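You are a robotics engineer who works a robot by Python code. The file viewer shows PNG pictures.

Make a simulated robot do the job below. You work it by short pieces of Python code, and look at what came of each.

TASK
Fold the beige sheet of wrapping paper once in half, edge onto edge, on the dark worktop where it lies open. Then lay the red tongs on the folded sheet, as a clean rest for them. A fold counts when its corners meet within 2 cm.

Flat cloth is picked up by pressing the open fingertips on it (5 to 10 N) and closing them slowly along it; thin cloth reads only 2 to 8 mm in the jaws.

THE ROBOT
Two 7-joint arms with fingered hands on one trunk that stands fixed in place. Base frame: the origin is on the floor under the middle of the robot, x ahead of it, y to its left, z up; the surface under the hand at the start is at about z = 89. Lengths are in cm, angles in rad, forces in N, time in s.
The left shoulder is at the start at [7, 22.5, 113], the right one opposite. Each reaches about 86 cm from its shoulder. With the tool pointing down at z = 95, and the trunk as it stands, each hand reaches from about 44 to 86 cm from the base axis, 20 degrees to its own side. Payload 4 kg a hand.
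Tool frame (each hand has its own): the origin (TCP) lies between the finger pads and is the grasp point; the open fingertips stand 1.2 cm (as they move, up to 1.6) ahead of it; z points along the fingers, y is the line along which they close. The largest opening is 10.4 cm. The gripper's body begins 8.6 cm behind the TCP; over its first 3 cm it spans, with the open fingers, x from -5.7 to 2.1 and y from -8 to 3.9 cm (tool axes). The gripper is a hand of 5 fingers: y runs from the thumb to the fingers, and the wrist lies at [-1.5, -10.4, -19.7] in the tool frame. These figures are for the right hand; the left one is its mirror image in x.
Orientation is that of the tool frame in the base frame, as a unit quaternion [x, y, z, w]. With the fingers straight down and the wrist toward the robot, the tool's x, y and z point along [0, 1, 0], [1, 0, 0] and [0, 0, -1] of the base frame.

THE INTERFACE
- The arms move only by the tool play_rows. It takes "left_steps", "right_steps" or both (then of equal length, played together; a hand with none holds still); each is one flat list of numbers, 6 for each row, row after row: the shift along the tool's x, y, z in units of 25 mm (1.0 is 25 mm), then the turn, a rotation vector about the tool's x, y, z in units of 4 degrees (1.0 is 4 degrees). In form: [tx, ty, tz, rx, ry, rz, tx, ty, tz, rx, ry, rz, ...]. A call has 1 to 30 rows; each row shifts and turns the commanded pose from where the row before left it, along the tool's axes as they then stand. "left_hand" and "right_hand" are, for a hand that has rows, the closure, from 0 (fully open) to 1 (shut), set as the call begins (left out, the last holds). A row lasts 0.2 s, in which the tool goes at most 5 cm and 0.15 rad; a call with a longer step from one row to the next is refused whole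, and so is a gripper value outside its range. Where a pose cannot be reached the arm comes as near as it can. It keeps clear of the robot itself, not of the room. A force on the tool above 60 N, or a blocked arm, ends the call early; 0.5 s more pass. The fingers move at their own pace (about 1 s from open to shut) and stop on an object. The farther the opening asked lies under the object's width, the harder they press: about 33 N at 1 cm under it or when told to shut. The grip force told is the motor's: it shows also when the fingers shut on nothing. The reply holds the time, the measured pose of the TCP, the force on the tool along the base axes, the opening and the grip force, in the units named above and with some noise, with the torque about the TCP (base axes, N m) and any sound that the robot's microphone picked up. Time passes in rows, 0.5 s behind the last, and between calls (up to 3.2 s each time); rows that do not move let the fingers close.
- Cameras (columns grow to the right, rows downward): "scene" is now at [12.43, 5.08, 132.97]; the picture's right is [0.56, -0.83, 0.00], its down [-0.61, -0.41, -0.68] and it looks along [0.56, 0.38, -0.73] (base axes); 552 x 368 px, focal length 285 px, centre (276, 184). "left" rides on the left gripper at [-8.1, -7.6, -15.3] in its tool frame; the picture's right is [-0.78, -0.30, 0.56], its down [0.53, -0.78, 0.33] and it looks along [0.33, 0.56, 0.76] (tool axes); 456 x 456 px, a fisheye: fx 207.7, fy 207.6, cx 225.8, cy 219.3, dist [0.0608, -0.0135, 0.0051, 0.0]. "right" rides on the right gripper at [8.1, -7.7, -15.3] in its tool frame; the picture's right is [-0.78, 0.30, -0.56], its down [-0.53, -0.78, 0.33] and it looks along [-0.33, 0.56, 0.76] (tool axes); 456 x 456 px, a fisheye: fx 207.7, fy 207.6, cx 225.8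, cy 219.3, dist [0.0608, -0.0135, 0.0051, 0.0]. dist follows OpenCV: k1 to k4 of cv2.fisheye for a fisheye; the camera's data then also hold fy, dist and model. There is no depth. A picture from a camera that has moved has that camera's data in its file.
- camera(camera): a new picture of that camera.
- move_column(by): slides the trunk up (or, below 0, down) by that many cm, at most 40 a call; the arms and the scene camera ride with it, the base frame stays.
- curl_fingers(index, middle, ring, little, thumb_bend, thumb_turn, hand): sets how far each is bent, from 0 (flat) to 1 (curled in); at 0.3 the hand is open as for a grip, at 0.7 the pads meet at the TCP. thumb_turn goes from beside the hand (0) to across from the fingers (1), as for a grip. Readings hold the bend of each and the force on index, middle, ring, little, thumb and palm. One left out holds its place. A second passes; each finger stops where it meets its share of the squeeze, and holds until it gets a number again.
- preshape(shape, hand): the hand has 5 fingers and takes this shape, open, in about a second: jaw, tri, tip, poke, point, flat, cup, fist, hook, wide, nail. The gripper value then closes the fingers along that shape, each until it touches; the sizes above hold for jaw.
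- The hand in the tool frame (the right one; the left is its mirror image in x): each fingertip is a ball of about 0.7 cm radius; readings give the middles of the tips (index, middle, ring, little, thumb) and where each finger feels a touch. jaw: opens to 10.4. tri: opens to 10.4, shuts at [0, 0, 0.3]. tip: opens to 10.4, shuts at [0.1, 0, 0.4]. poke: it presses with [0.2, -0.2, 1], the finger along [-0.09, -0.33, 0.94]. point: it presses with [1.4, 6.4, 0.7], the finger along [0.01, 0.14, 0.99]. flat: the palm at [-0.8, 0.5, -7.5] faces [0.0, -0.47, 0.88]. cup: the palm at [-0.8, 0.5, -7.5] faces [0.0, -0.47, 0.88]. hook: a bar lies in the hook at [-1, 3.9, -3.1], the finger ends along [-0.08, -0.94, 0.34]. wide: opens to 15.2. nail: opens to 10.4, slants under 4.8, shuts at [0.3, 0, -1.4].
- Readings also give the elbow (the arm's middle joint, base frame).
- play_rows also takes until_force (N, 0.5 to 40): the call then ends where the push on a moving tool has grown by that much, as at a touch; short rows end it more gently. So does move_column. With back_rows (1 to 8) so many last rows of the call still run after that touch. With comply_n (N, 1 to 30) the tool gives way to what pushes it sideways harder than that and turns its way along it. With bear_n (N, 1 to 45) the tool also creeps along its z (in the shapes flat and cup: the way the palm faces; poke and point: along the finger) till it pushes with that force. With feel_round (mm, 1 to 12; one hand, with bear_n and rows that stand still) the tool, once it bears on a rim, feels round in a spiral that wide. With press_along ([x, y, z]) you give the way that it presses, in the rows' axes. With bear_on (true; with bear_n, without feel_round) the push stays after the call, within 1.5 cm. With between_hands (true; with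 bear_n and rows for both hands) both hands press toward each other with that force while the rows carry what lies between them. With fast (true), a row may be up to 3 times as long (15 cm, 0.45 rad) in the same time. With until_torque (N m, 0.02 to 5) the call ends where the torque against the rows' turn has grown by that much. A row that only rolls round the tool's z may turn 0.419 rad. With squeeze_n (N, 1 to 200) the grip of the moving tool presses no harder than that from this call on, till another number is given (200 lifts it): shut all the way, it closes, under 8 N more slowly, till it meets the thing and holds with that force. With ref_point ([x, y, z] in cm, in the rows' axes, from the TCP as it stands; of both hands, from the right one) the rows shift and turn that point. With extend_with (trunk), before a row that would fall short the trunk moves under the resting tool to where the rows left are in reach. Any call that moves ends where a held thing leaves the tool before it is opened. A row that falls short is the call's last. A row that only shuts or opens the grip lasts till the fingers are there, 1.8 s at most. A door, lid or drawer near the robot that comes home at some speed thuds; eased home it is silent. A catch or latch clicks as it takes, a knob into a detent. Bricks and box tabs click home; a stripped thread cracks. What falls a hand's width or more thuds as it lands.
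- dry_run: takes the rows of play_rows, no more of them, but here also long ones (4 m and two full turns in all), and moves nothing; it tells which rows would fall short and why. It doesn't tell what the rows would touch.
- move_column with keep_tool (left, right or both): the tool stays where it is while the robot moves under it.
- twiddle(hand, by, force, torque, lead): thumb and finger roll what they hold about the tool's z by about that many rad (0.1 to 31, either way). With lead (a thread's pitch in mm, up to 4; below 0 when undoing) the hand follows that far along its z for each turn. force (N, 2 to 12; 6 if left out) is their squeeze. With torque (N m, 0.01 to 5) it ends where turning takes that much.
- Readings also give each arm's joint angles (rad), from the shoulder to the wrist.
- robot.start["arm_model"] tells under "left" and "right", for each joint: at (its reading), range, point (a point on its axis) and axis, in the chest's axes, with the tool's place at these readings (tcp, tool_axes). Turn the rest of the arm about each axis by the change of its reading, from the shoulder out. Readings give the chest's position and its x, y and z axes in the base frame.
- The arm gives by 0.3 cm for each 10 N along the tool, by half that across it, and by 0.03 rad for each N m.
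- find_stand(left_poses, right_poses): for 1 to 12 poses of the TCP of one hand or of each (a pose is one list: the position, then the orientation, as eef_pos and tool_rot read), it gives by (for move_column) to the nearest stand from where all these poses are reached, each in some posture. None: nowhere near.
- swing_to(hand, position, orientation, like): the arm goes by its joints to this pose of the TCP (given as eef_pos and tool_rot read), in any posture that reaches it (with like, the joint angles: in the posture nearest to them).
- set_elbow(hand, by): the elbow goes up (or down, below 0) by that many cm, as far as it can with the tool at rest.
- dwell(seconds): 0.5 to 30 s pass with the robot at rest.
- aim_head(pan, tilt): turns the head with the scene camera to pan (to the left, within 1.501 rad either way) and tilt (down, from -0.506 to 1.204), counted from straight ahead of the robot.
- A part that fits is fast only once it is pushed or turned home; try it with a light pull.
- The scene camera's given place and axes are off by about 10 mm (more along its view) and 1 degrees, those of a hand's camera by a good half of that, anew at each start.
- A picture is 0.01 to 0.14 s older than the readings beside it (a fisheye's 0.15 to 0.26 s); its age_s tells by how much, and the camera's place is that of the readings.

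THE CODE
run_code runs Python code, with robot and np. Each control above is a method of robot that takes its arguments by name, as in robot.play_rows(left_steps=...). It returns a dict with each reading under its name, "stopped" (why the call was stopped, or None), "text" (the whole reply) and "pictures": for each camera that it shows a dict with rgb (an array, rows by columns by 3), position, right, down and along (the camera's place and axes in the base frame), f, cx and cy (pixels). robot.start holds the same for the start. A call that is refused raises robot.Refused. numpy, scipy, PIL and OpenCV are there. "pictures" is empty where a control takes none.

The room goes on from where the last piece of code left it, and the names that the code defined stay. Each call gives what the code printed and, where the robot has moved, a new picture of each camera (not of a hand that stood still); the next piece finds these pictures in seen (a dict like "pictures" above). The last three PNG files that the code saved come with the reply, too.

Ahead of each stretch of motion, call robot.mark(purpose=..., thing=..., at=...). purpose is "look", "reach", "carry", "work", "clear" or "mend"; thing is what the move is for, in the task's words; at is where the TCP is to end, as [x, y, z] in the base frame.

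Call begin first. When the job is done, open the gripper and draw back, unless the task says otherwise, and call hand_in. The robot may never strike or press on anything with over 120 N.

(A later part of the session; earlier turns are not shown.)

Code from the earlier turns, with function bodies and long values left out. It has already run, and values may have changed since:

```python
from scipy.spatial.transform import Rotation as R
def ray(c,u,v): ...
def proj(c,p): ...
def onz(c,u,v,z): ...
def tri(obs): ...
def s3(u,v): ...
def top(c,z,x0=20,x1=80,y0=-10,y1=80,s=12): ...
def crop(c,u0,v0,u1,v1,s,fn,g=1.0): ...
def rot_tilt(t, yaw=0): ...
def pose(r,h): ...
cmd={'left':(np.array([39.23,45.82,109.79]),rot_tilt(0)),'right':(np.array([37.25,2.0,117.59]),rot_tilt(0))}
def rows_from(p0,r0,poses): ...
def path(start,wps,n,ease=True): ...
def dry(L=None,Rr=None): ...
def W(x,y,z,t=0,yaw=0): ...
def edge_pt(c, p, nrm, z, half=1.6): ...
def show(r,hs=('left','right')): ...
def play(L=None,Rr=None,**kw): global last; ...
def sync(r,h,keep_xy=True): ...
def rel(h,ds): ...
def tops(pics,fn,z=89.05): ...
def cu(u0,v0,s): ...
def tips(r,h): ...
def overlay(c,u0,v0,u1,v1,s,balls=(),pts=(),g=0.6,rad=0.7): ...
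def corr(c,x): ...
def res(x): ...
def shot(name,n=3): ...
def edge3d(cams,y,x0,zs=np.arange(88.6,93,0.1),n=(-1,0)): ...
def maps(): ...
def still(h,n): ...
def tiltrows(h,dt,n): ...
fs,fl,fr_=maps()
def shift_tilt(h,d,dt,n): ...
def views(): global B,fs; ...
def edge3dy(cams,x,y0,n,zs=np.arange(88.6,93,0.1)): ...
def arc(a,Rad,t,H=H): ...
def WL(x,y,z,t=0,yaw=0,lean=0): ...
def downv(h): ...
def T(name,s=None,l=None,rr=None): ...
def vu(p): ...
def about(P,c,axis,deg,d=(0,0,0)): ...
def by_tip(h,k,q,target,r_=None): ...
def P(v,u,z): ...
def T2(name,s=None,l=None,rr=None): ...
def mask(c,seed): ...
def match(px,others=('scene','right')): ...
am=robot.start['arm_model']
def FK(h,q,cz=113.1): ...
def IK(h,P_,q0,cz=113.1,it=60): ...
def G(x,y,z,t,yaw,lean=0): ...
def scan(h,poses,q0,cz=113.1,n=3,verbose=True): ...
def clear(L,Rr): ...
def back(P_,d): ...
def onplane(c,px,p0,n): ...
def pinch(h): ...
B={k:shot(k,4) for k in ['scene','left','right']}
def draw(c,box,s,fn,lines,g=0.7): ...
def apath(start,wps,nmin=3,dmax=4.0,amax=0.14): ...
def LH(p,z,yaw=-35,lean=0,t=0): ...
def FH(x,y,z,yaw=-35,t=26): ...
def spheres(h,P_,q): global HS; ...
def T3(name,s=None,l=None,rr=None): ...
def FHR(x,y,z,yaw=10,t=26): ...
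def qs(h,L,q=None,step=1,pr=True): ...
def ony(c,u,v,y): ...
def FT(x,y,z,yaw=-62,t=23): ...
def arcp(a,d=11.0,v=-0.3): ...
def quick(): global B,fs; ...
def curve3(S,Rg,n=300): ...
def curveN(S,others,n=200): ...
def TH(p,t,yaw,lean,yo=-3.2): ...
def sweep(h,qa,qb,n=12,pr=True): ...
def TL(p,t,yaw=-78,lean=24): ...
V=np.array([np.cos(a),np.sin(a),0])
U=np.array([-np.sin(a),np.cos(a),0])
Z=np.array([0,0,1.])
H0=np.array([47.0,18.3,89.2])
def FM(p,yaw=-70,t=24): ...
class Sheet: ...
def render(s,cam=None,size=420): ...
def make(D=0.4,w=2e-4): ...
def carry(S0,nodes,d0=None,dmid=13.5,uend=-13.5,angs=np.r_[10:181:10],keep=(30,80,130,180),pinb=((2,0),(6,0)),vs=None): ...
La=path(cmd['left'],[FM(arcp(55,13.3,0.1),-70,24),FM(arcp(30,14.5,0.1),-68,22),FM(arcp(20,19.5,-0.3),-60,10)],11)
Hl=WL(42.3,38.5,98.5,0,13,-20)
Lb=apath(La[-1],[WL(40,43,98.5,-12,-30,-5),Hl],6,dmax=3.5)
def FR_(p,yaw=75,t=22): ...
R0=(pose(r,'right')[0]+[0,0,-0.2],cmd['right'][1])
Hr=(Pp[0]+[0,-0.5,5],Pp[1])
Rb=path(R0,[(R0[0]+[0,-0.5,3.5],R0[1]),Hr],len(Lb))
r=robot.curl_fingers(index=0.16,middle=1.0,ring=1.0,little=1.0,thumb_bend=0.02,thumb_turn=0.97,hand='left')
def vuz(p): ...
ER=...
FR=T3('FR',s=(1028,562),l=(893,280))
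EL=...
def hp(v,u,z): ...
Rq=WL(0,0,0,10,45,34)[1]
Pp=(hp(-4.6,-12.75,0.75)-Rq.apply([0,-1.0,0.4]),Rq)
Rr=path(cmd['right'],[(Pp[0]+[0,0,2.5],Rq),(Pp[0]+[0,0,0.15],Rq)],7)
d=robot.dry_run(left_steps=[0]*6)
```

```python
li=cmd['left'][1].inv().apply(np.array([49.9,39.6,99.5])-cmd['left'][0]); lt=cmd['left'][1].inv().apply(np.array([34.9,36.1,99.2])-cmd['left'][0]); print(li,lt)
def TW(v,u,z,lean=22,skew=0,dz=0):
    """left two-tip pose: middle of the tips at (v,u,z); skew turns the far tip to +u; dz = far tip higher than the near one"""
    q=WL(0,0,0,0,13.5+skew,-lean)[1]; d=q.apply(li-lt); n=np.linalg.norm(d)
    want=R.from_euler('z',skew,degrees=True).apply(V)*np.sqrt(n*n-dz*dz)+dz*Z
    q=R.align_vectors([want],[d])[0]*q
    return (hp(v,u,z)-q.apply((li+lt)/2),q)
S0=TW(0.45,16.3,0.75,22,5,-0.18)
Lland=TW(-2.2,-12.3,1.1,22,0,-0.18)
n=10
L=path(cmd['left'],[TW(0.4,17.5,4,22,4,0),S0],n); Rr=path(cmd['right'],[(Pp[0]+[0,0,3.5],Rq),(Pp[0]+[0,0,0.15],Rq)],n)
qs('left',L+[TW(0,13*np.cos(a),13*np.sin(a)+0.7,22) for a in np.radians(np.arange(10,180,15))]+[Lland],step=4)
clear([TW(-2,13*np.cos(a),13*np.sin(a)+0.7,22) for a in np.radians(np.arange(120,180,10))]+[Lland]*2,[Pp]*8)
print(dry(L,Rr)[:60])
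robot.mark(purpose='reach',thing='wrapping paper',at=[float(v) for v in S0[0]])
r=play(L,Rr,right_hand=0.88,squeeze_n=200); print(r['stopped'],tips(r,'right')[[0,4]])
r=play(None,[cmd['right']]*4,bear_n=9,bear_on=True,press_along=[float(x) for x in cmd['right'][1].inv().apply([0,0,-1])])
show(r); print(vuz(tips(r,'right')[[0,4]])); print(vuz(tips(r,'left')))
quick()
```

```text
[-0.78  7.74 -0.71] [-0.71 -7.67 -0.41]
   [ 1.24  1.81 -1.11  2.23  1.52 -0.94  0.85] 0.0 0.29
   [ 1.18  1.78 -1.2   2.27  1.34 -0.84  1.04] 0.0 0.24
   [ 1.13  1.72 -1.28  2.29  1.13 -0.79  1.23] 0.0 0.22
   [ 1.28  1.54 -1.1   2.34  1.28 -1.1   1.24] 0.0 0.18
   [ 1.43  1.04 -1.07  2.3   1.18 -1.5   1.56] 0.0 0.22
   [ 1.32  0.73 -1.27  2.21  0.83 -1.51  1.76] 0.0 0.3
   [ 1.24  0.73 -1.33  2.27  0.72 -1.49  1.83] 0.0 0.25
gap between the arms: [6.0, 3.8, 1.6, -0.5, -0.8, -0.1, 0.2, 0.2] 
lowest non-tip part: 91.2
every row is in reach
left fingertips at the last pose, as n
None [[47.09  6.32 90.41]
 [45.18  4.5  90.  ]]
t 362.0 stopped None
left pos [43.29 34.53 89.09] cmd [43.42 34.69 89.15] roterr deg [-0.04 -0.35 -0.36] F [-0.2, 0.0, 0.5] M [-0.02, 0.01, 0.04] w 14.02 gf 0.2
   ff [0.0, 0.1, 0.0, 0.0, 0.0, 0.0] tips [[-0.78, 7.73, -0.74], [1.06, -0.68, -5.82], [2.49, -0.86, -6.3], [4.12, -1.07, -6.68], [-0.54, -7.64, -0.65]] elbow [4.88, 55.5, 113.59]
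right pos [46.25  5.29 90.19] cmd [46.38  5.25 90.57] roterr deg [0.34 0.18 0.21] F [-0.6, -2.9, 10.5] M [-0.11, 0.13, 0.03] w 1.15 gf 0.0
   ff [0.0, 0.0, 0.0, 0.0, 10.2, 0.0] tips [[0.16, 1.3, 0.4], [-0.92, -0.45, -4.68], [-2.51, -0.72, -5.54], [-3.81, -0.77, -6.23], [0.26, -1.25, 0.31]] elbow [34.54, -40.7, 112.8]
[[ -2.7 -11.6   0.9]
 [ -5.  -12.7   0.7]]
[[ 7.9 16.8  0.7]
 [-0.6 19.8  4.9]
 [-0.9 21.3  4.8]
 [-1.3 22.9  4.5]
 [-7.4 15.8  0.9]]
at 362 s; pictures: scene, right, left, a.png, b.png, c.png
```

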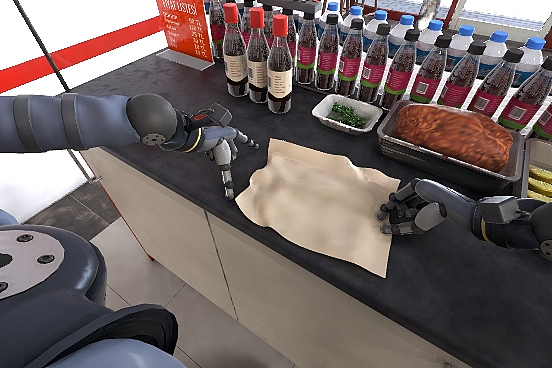

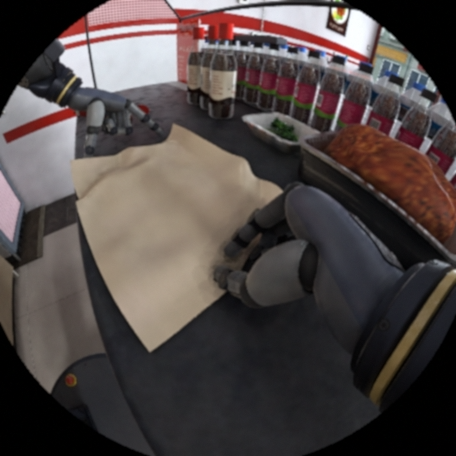

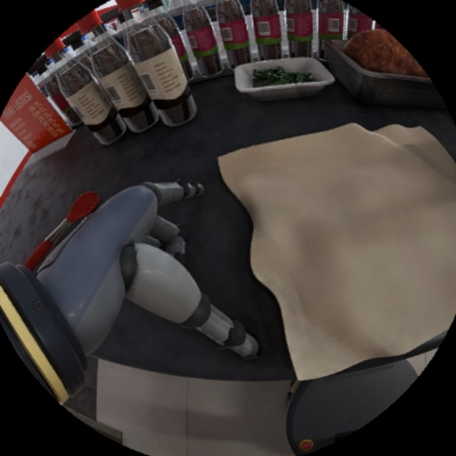

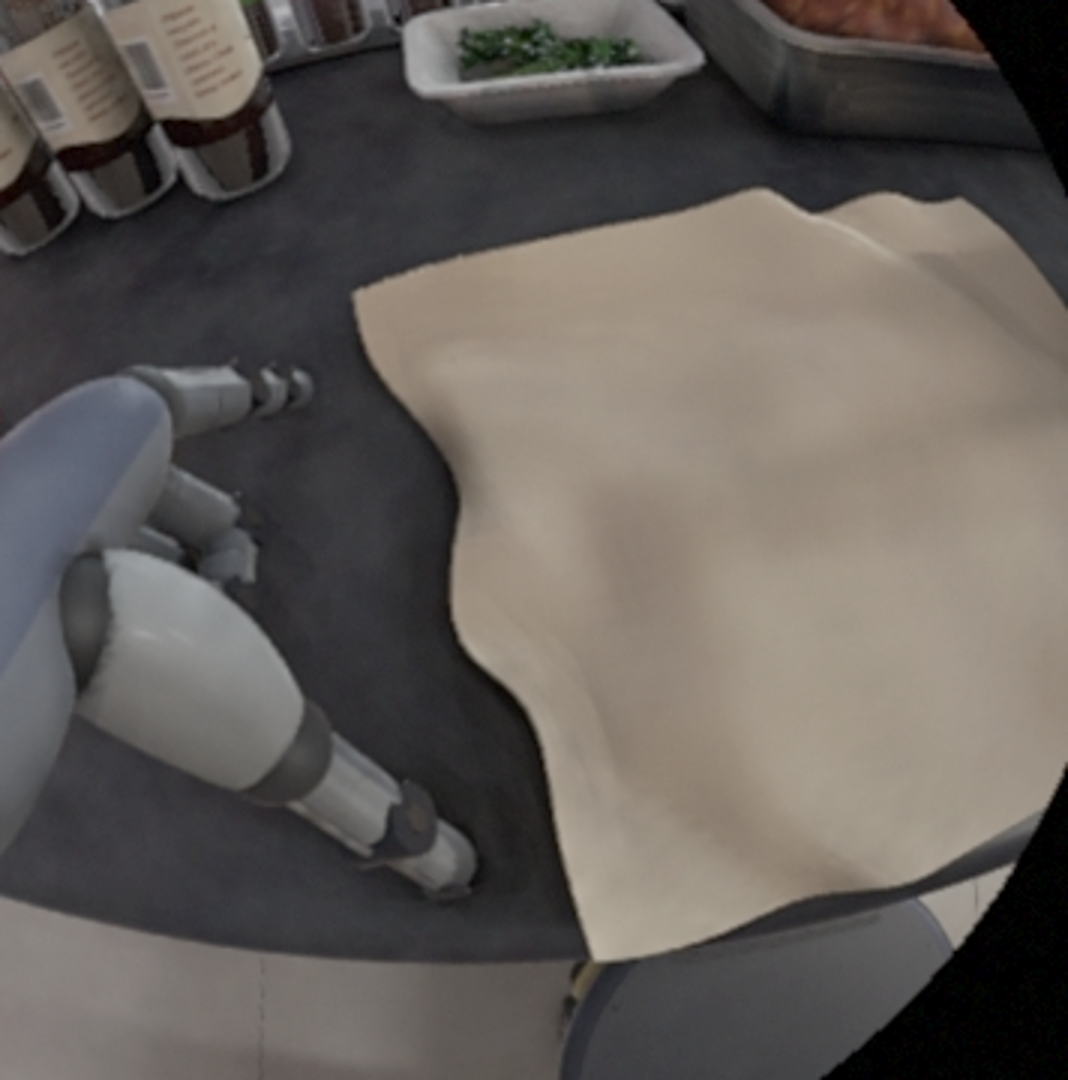

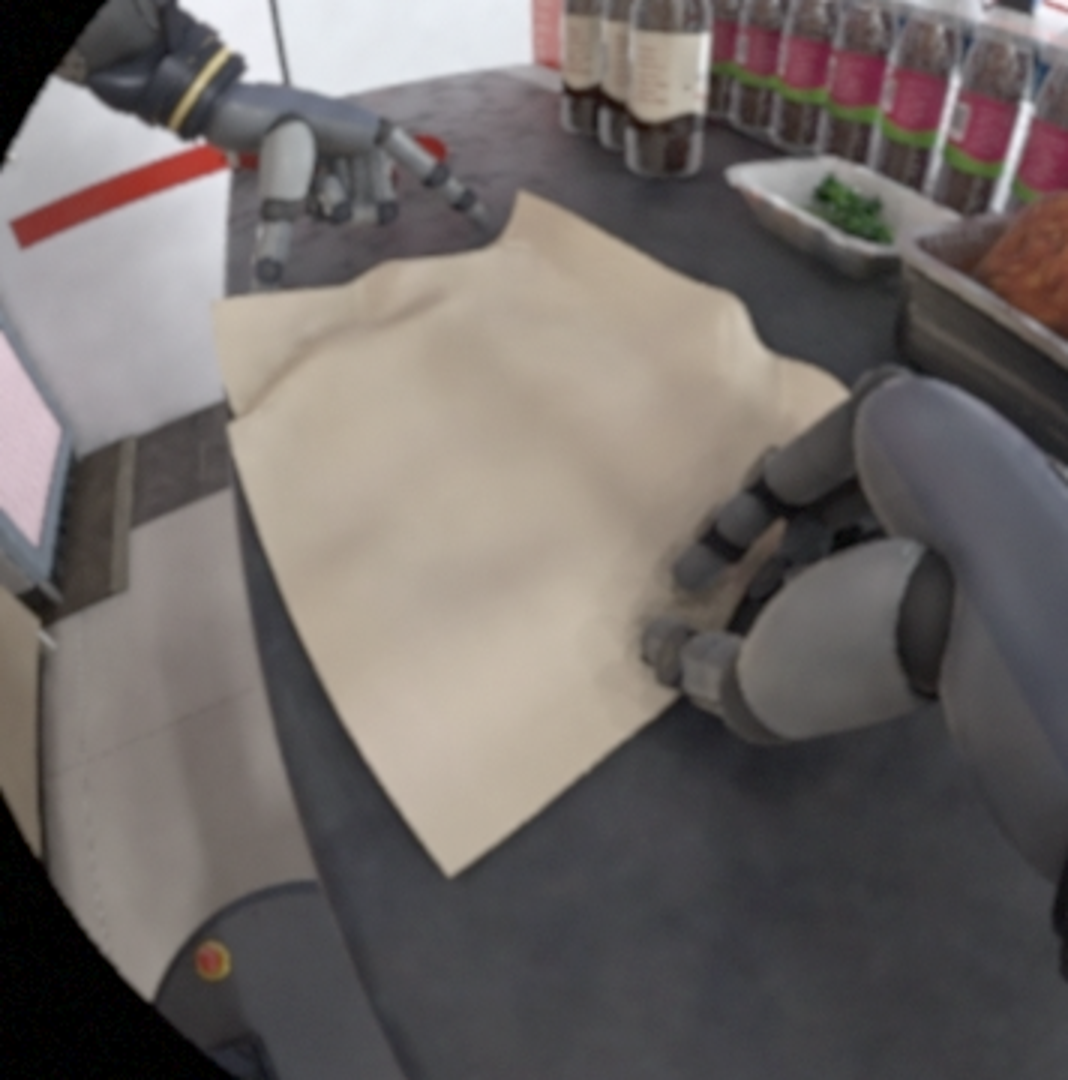

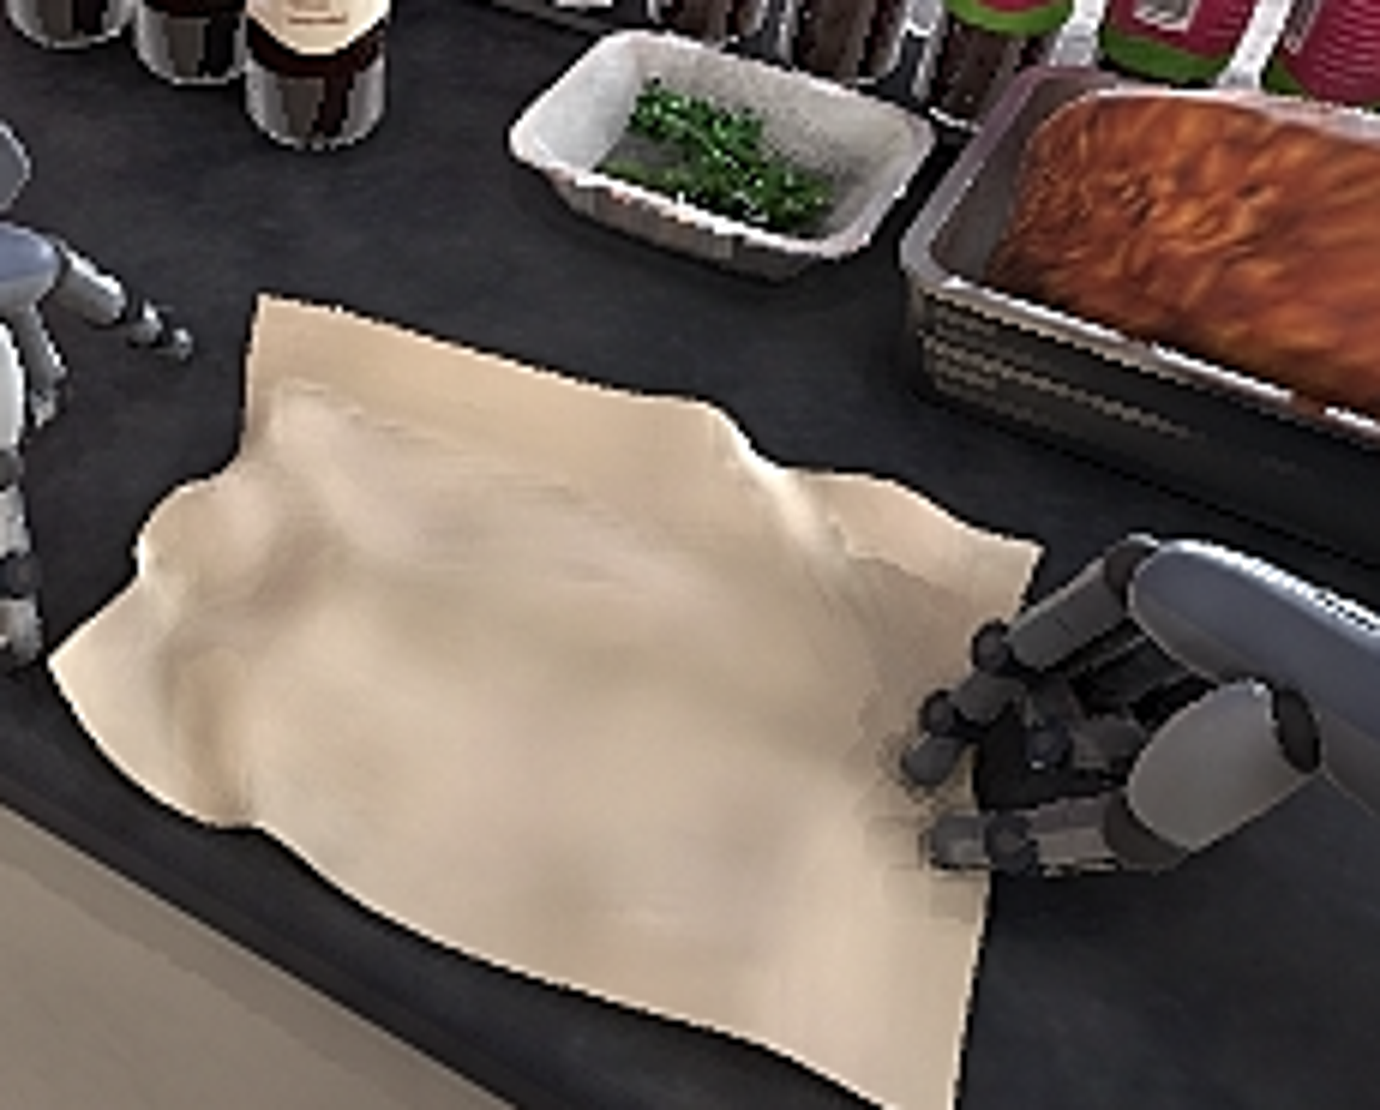

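```python
EL=curveN([(261,294),(252,350),(246,405),(238,455),(205,478),(165,497),(138,545),(138,582),(95,620),(47,660)],
   [(B['right'],fr_,[(519,190),(510,220),(495,245),(440,256),(385,264),(355,282),(290,291),(212,301)]),
    (B['left'],fl,[(353,292),(362,340),(390,390),(435,440),(459,495),(451,570),(458,640),(490,675),(525,712),(548,790),(570,880),(594,960)])])
print(vuz(EL))
for lean in (22,28):
    Pl=TW(-2.2,-12.3,1.1,lean,0,-0.18); ql=IK('left',Pl,[1.24,0.73,-1.33,2.27,0.72,-1.49,1.83],r['chest position'][2])[0]
    ca,ra=spheres('left',Pl,ql); cb,rb=spheres('right',cmd['right'],r['right_joint angles'])
    D_=np.linalg.norm(ca[:,None]-cb[None],axis=-1)-ra[:,None]-rb[None]
    for k in np.argsort(D_.ravel())[:3]:
        i,j=np.unravel_index(k,D_.shape); print(lean,round(D_[i,j],1),i,vuz(ca[i]),ra[i],j,vuz(cb[j]),rb[j])
```

```text
(261, 294) [52.7 33.8 92.4] [1.2 1.1]
(252, 350) [51.9 33.7 90.3] [0.5 0.5]
(246, 405) [50.  32.7 89.5] [0.5 0.5]
(238, 455) [47.3 31.2 89.8] [2.2 1.5]
(205, 478) [45.1 31.  90.6] [0.2 0.5]
(165, 497) [43.3 31.3 91. ] [1.9 1.3]
(138, 545) [41.4 31.1 90.5] [0.7 1.5]
(138, 582) [39.5 29.6 91.3] [0.8 0.5]
(95, 620) [36.8 29.1 92.3] [0.3 0.3]
(47, 660) [34.2 28.8 93.2] [1.1 4.3]
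[[  9.1  13.8   3.2]
 [  8.3  13.9   1.1]
 [  6.3  13.3   0.3]
 [  3.3  12.5   0.6]
 [  1.1  12.8   1.4]
 [ -0.6  13.5   1.8]
 [ -2.5  13.8   1.3]
 [ -4.7  12.7   2.1]
 [ -7.4  12.9   3.1]
 [-10.   13.2   4. ]]
22 0.2 3 [-0.2 -9.3  3.5] 1.2 0 [ -1.3 -10.7   1.9] 1.0
22 0.2 1 [ -5.3 -11.9   0.2] 1.0 1 [ -6.4 -13.7   0.8] 1.0
22 0.4 2 [  1.9 -10.9   4.1] 1.2 2 [  0.2 -12.6   5.5] 1.2
28 0.1 1 [ -5.3 -12.    0.2] 1.0 1 [ -6.4 -13.7   0.8] 1.0
28 0.2 3 [-0.2 -9.1  3.2] 1.2 0 [ -1.3 -10.7   1.9] 1.0
28 0.7 2 [  1.9 -10.6   3.9] 1.2 2 [  0.2 -12.6   5.5] 1.2
at 362 s; pictures: none, as the robot has not moved
```

```python
S1=TW(0.75,14.6,0.66,22,5.5,-0.2); S2=TW(0.75,13.1,0.68,22,5.5,-0.2)
L=path(cmd['left'],[S1,S2],6,ease=False)+path(S2,[TW(0.7,12.6,3,24,5,0),TW(0.6,11.4,6.3,27,4,0.3)],9)
print(dry(L)[:60])
robot.mark(purpose='work',thing='wrapping paper',at=[float(v) for v in Lland[0]])
r=play(L); show(r); print(vuz(tips(r,'left')[[0,4]]),vuz(tips(r,'right')[[0,4]]))
quick()
```

```text
every row is in reach
left fingertips at the last pose, as n
t 365.4 stopped None
left pos [44.57 29.84 94.72] cmd [44.77 29.91 94.66] roterr deg [-0.17  0.13  0.05] F [0.4, 0.7, 0.1] M [0.01, 0.01, 0.01] w 14.04 gf 0.1
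   ff [0.0, 0.0, 0.0, 0.1, 0.1, 0.1] tips [[-0.87, 7.8, -0.81], [1.06, -0.68, -5.82], [2.49, -0.86, -6.3], [4.12, -1.07, -6.68], [-0.54, -7.64, -0.65]] elbow [7.04, 55.53, 113.04]
right pos [46.38  5.3  90.51] cmd [46.38  5.25 90.57] roterr deg [0.32 0.15 0.26] F [0.8, 2.4, 8.4] M [-0.02, 0.1, 0.0] w 1.44 gf 0.1
   ff [0.2, 0.0, 0.1, 0.0, 7.8, 0.0] tips [[0.16, 1.3, 0.4], [-0.92, -0.45, -4.68], [-2.51, -0.72, -5.54], [-3.81, -0.77, -6.23], [0.04, -1.4, 0.34]] elbow [34.48, -40.52, 112.64]
[[ 8.1 11.9  6.6]
 [-7.3 11.1  6.4]] [[ -2.6 -11.6   1.3]
 [ -4.9 -12.9   0.9]]
at 365 s; pictures: scene, left, a.png, b.png, c.png
```

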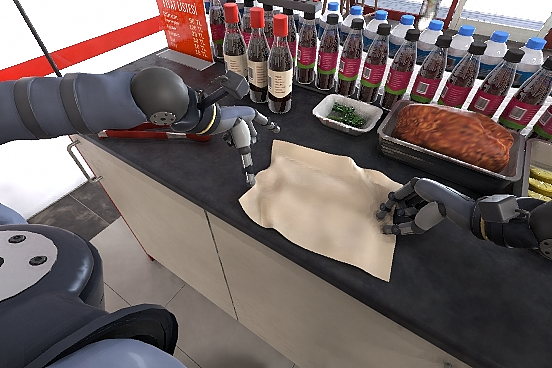

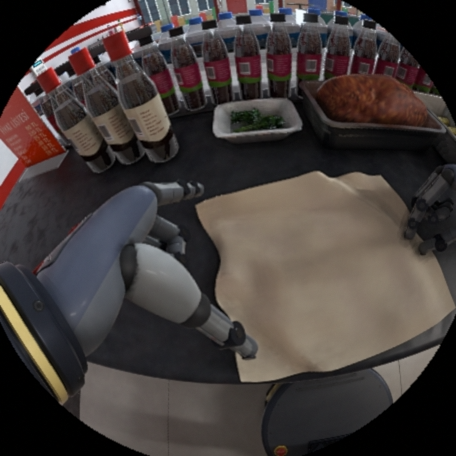

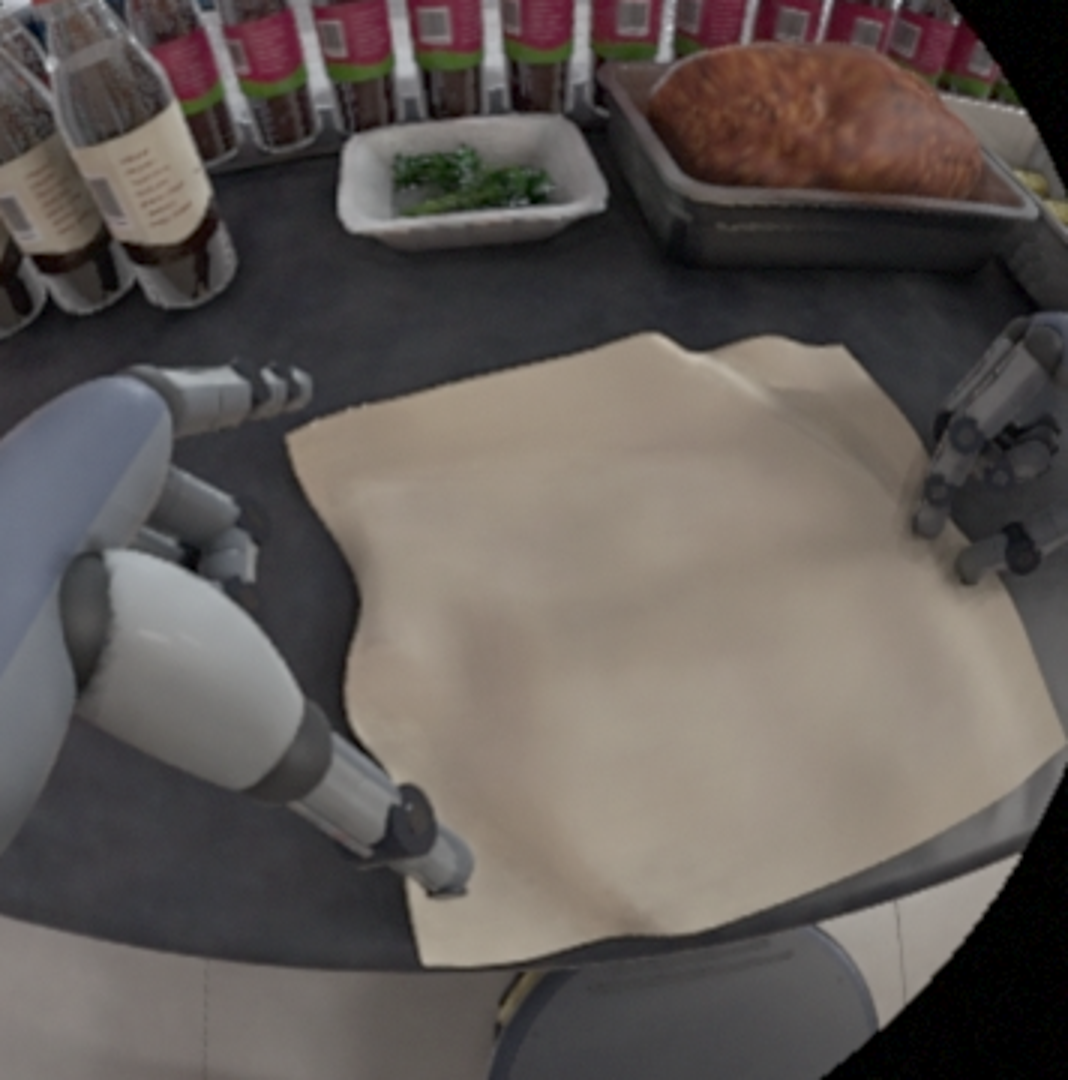

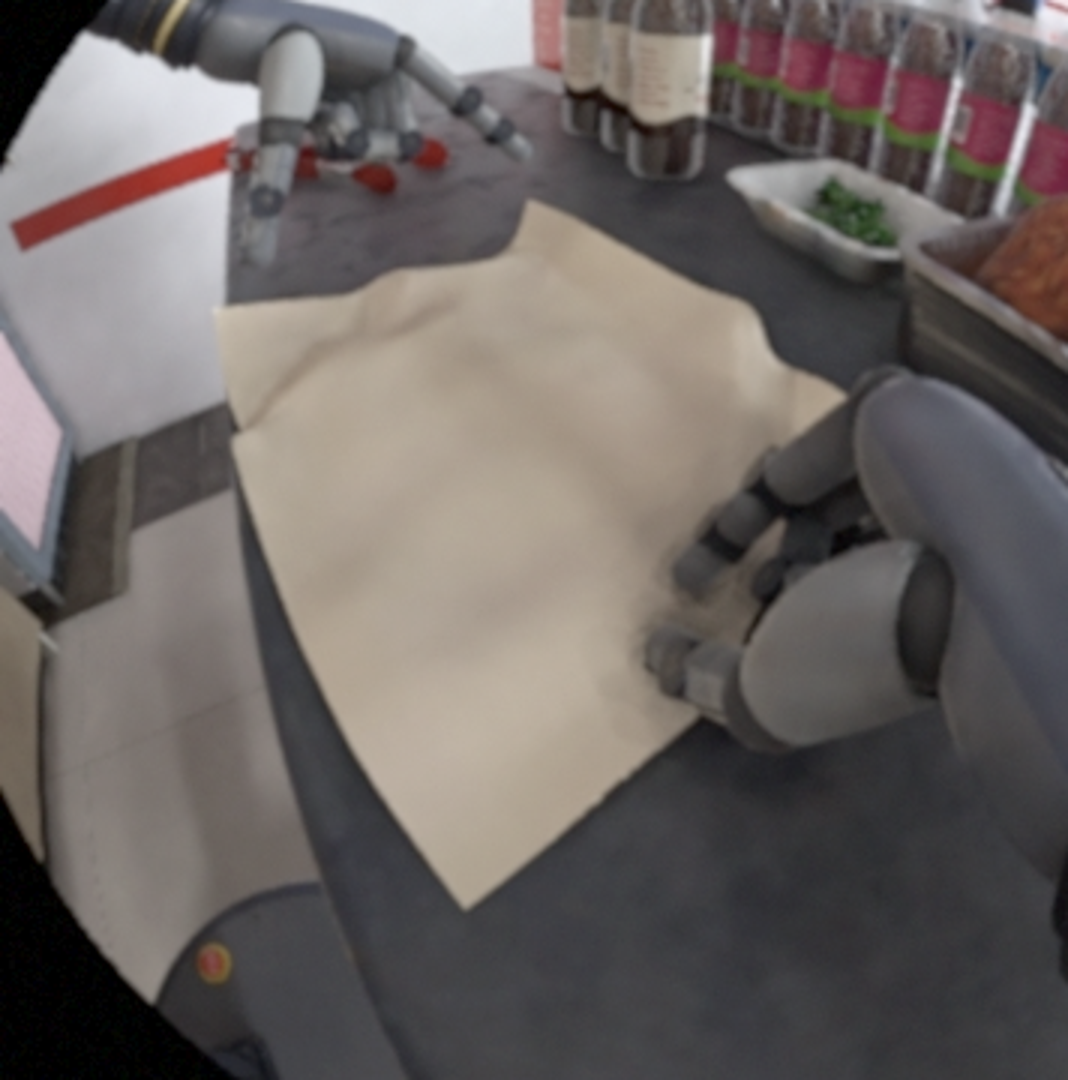

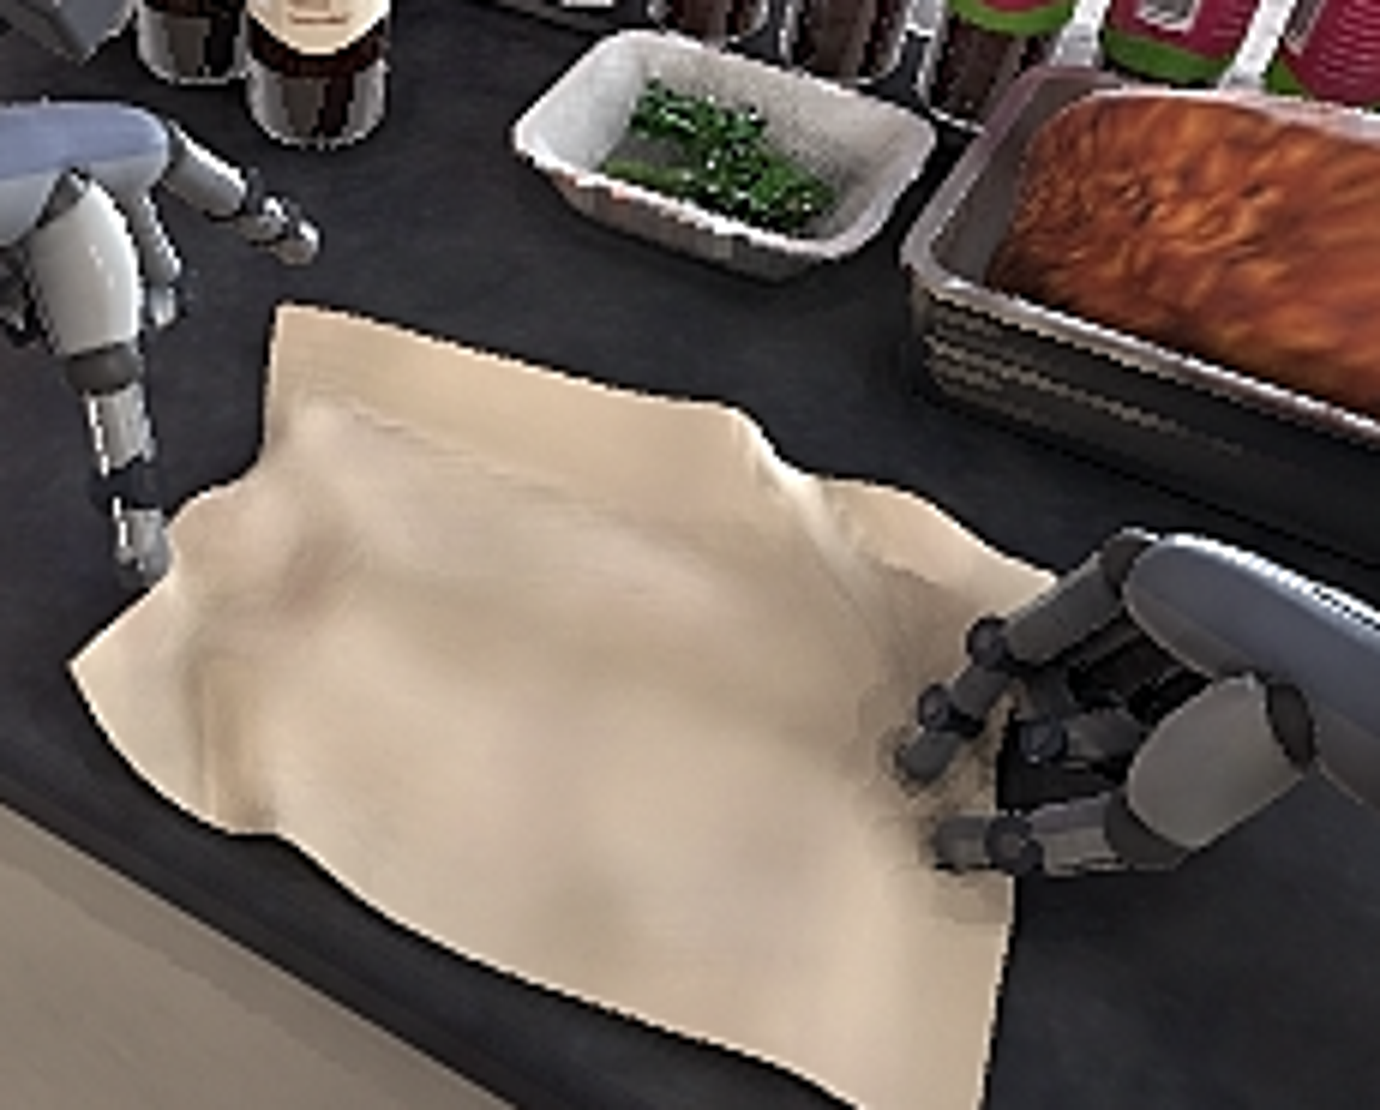

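```python
cz=r['chest position'][2]; qr_now=np.array(r['right_joint angles']); print(qr_now, np.round(am['right']['range'],2).tolist())
res={}
for yaw in (90,100):
  for t in (12,22):
    Pp=FR_(hp(-1,-12.6,0.6),yaw,t)
    for q0 in ([1.6,0.8,-1.8,1.9,-2.5,-0.6,-2.2],[1.6,0.8,-1.8,1.9,0.6,0.6,0.95]):
        q,e,m,pts=IK('right',Pp,q0,cz,it=150); print(yaw,t,np.round(q,2),round(e,1),round(m.min(),2),'elbow',np.round(pts[3],0)); res[(yaw,t,q0[5])]=q
def sweepR(qa,qb,n=9):
    pts_=np.array([[-1.1,10.6,-2],[4,5.6,-4.7],[8.1,-7.7,-15.3],[-5.5,7.5,-3.6],[0,0,-7]])
    for s in np.linspace(0,1,n):
        p,Rm,pts,axs=FK('right',np.array(qa)*(1-s)+np.array(qb)*s,cz); w=p+pts_@Rm.T
        print(round(s,2),'tip',np.round(w[0],1),'max x',round(w[:,0].max(),1),'min z',round(w[:,2].min(),1))
Up=(cmd['right'][0]+[-1,-6,8],WL(0,0,0,10,45,20)[1]); qa=qs('right',path(cmd['right'],[Up],6),pr=False)[-1][0]; print('up',np.round(qa,2))
Hr=FR_(hp(-1,-14.5,8),98,16); qb=IK('right',Hr,res[(100,12,-0.6)],cz)[0]; print(np.round(qb,2))
sweepR(qa,qb)
```

```text
[ 1.62  0.63 -1.88  1.93 -1.7   0.33 -2.31] [[-1.15, 2.97], [-0.4, 2.57], [-2.57, 2.57], [0.03, 2.51], [-2.86, 2.86], [-2.01, 2.01], [-3.0, 3.0]]
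90 12 [ 2.07  0.4  -2.57  1.78 -2.69 -0.48 -2.03] 3.0 0.0 elbow [ 35. -35. 125.]
90 12 [ 1.84  0.64 -2.22  1.78 -0.46  0.48  1.84] 0.0 0.35 elbow [ 34. -41. 118.]
90 22 [ 1.9   0.52 -2.5   1.73 -2.65 -0.52 -2.19] 0.0 0.07 elbow [ 35. -38. 120.]
90 22 [ 1.73  0.67 -2.22  1.73 -0.07  0.47  1.39] 0.0 0.35 elbow [ 34. -42. 115.]
100 12 [ 2.03  0.33 -2.57  1.59 -2.78 -0.71 -2.03] 3.9 0.0 elbow [ 36. -32. 124.]
100 12 [ 1.81  0.55 -2.22  1.59 -0.3   0.7   1.6 ] 0.0 0.35 elbow [ 35. -38. 117.]
100 22 [ 1.88  0.41 -2.54  1.53 -2.72 -0.77 -2.16] 0.0 0.03 elbow [ 37. -35. 120.]
100 22 [ 1.71  0.57 -2.22  1.54 -0.05  0.73  1.31] 0.0 0.35 elbow [ 36. -39. 115.]
up [ 1.89  0.79 -1.85  2.12 -1.68  0.57 -2.32]
[ 2.16  0.43 -2.57  1.65 -2.79 -0.79 -1.95]
0.0 tip [ 54.2   4.7 101.8] max x 55.0 min z 101.2
0.12 tip [ 56.8   6.  103.5] max x 57.8 min z 102.8
0.25 tip [ 58.2   7.2 105.1] max x 59.6 min z 104.2
0.38 tip [ 58.5   8.4 106. ] max x 60.4 min z 105.2
0.5 tip [ 57.7   9.3 106.3] max x 60.3 min z 105.1
0.62 tip [ 56.1   9.7 105.6] max x 59.3 min z 104.3
0.75 tip [ 53.9   9.4 104. ] max x 57.8 min z 103.2
0.88 tip [ 51.5   8.  101.6] max x 55.9 min z 101.6
1.0 tip [49.   5.3 98.9] max x 53.9 min z 98.9
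at 365 s; pictures: none, as the robot has not moved
```

```python
R0=(pose(r,'right')[0]+[0,0,-0.2],cmd['right'][1]); cmd['right']=R0
Hr=FR_(hp(4.5,-14.5,6.5),54,18)
Hl=FT(*hp(-6,18.5,6.5),-72,14)
L=apath(cmd['left'],[WL(40.5,40,99,-10,-25,-10),Hl],8,dmax=3.5); n=len(L)
Rr=path(R0,[(R0[0]+[0,-0.5,4.5],R0[1]),Hr],n)
qs('left',L,step=3); qs('right',Rr,step=3); print(n,dry(L,Rr)[:60])
robot.mark(purpose='mend',thing='wrapping paper',at=[float(v) for v in Hl[0]])
r=play(L,Rr,right_hand=0.2); print(r['stopped'])
r=robot.preshape(shape='flat',hand='left'); r=robot.preshape(shape='flat',hand='right')
for h in ('left','right'): cmd[h]=(pose(r,h)[0],cmd[h][1])
show(r); views()
```

```text
[ 1.17  1.64 -1.14  2.31  1.26 -0.9   1.2 ] 0.0 0.21
   [ 1.23  1.63 -1.06  2.14  1.61 -1.09  0.63] 0.0 0.37
   [ 1.26  1.62 -1.02  1.98  1.82 -1.28  0.09] 0.0 0.53
   [ 1.25  1.68 -1.07  1.89  2.04 -1.34 -0.43] 0.0 0.62
   [ 1.23  1.83 -1.27  1.86  2.34 -1.23 -1.1 ] 0.0 0.52
   [ 1.29  1.87 -1.49  1.81  2.52 -1.25 -1.58] 0.0 0.34
   [ 1.29  1.87 -1.49  1.81  2.52 -1.25 -1.58] 0.0 0.34
   [ 1.64  0.64 -1.87  1.94 -1.7   0.34 -2.29] 0.0 0.57
   [ 1.7   0.66 -1.84  1.96 -1.59  0.39 -2.34] 0.0 0.55
   [ 1.72  0.68 -1.84  1.98 -1.6   0.4  -2.36] 0.0 0.54
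   [ 1.75  0.71 -1.87  2.03 -1.79  0.42 -2.33] 0.0 0.49
   [ 1.73  0.75 -1.88  2.09 -2.1   0.47 -2.28] 0.0 0.42
   [ 1.66  0.79 -1.87  2.14 -2.35  0.53 -2.27] 0.0 0.37
   [ 1.66  0.79 -1.87  2.14 -2.35  0.53 -2.27] 0.0 0.37
16 every row is in reach
left fingertips at the last pose, as n
None
t 371.6 stopped None
left pos [32.73 43.82 91.28] cmd [32.73 43.82 91.28] roterr deg [-0.17 -0.14 -0.02] F [0.4, 0.5, 0.1] M [-0.01, 0.0, 0.01] w 0.0 gf 0.0
   ff [0.0, 0.0, 0.1, 0.1, 0.0, 0.0] tips [[-1.07, 9.42, -2.05], [1.08, 10.75, -2.05], [3.29, 9.82, -2.46], [5.43, 7.51, -3.71], [-4.17, 5.56, -4.63]] elbow [-0.52, 54.59, 113.38]
right pos [48.11 -1.91 90.23] cmd [48.11 -1.91 90.23] roterr deg [-0.18  0.18  0.31] F [-0.4, 0.1, 0.0] M [0.0, 0.01, -0.02] w 9.59 gf 0.1
   ff [0.0, 0.0, 0.0, 0.1, 0.0, 0.0] tips [[1.12, 9.49, -2.35], [-1.1, 10.01, -1.32], [-3.18, 8.94, -1.59], [-5.72, 6.73, -2.83], [4.89, 5.12, -4.46]] elbow [31.78, -44.56, 112.88]
at 372 s; pictures: scene, right, left, a.png, b.png, c.png
```

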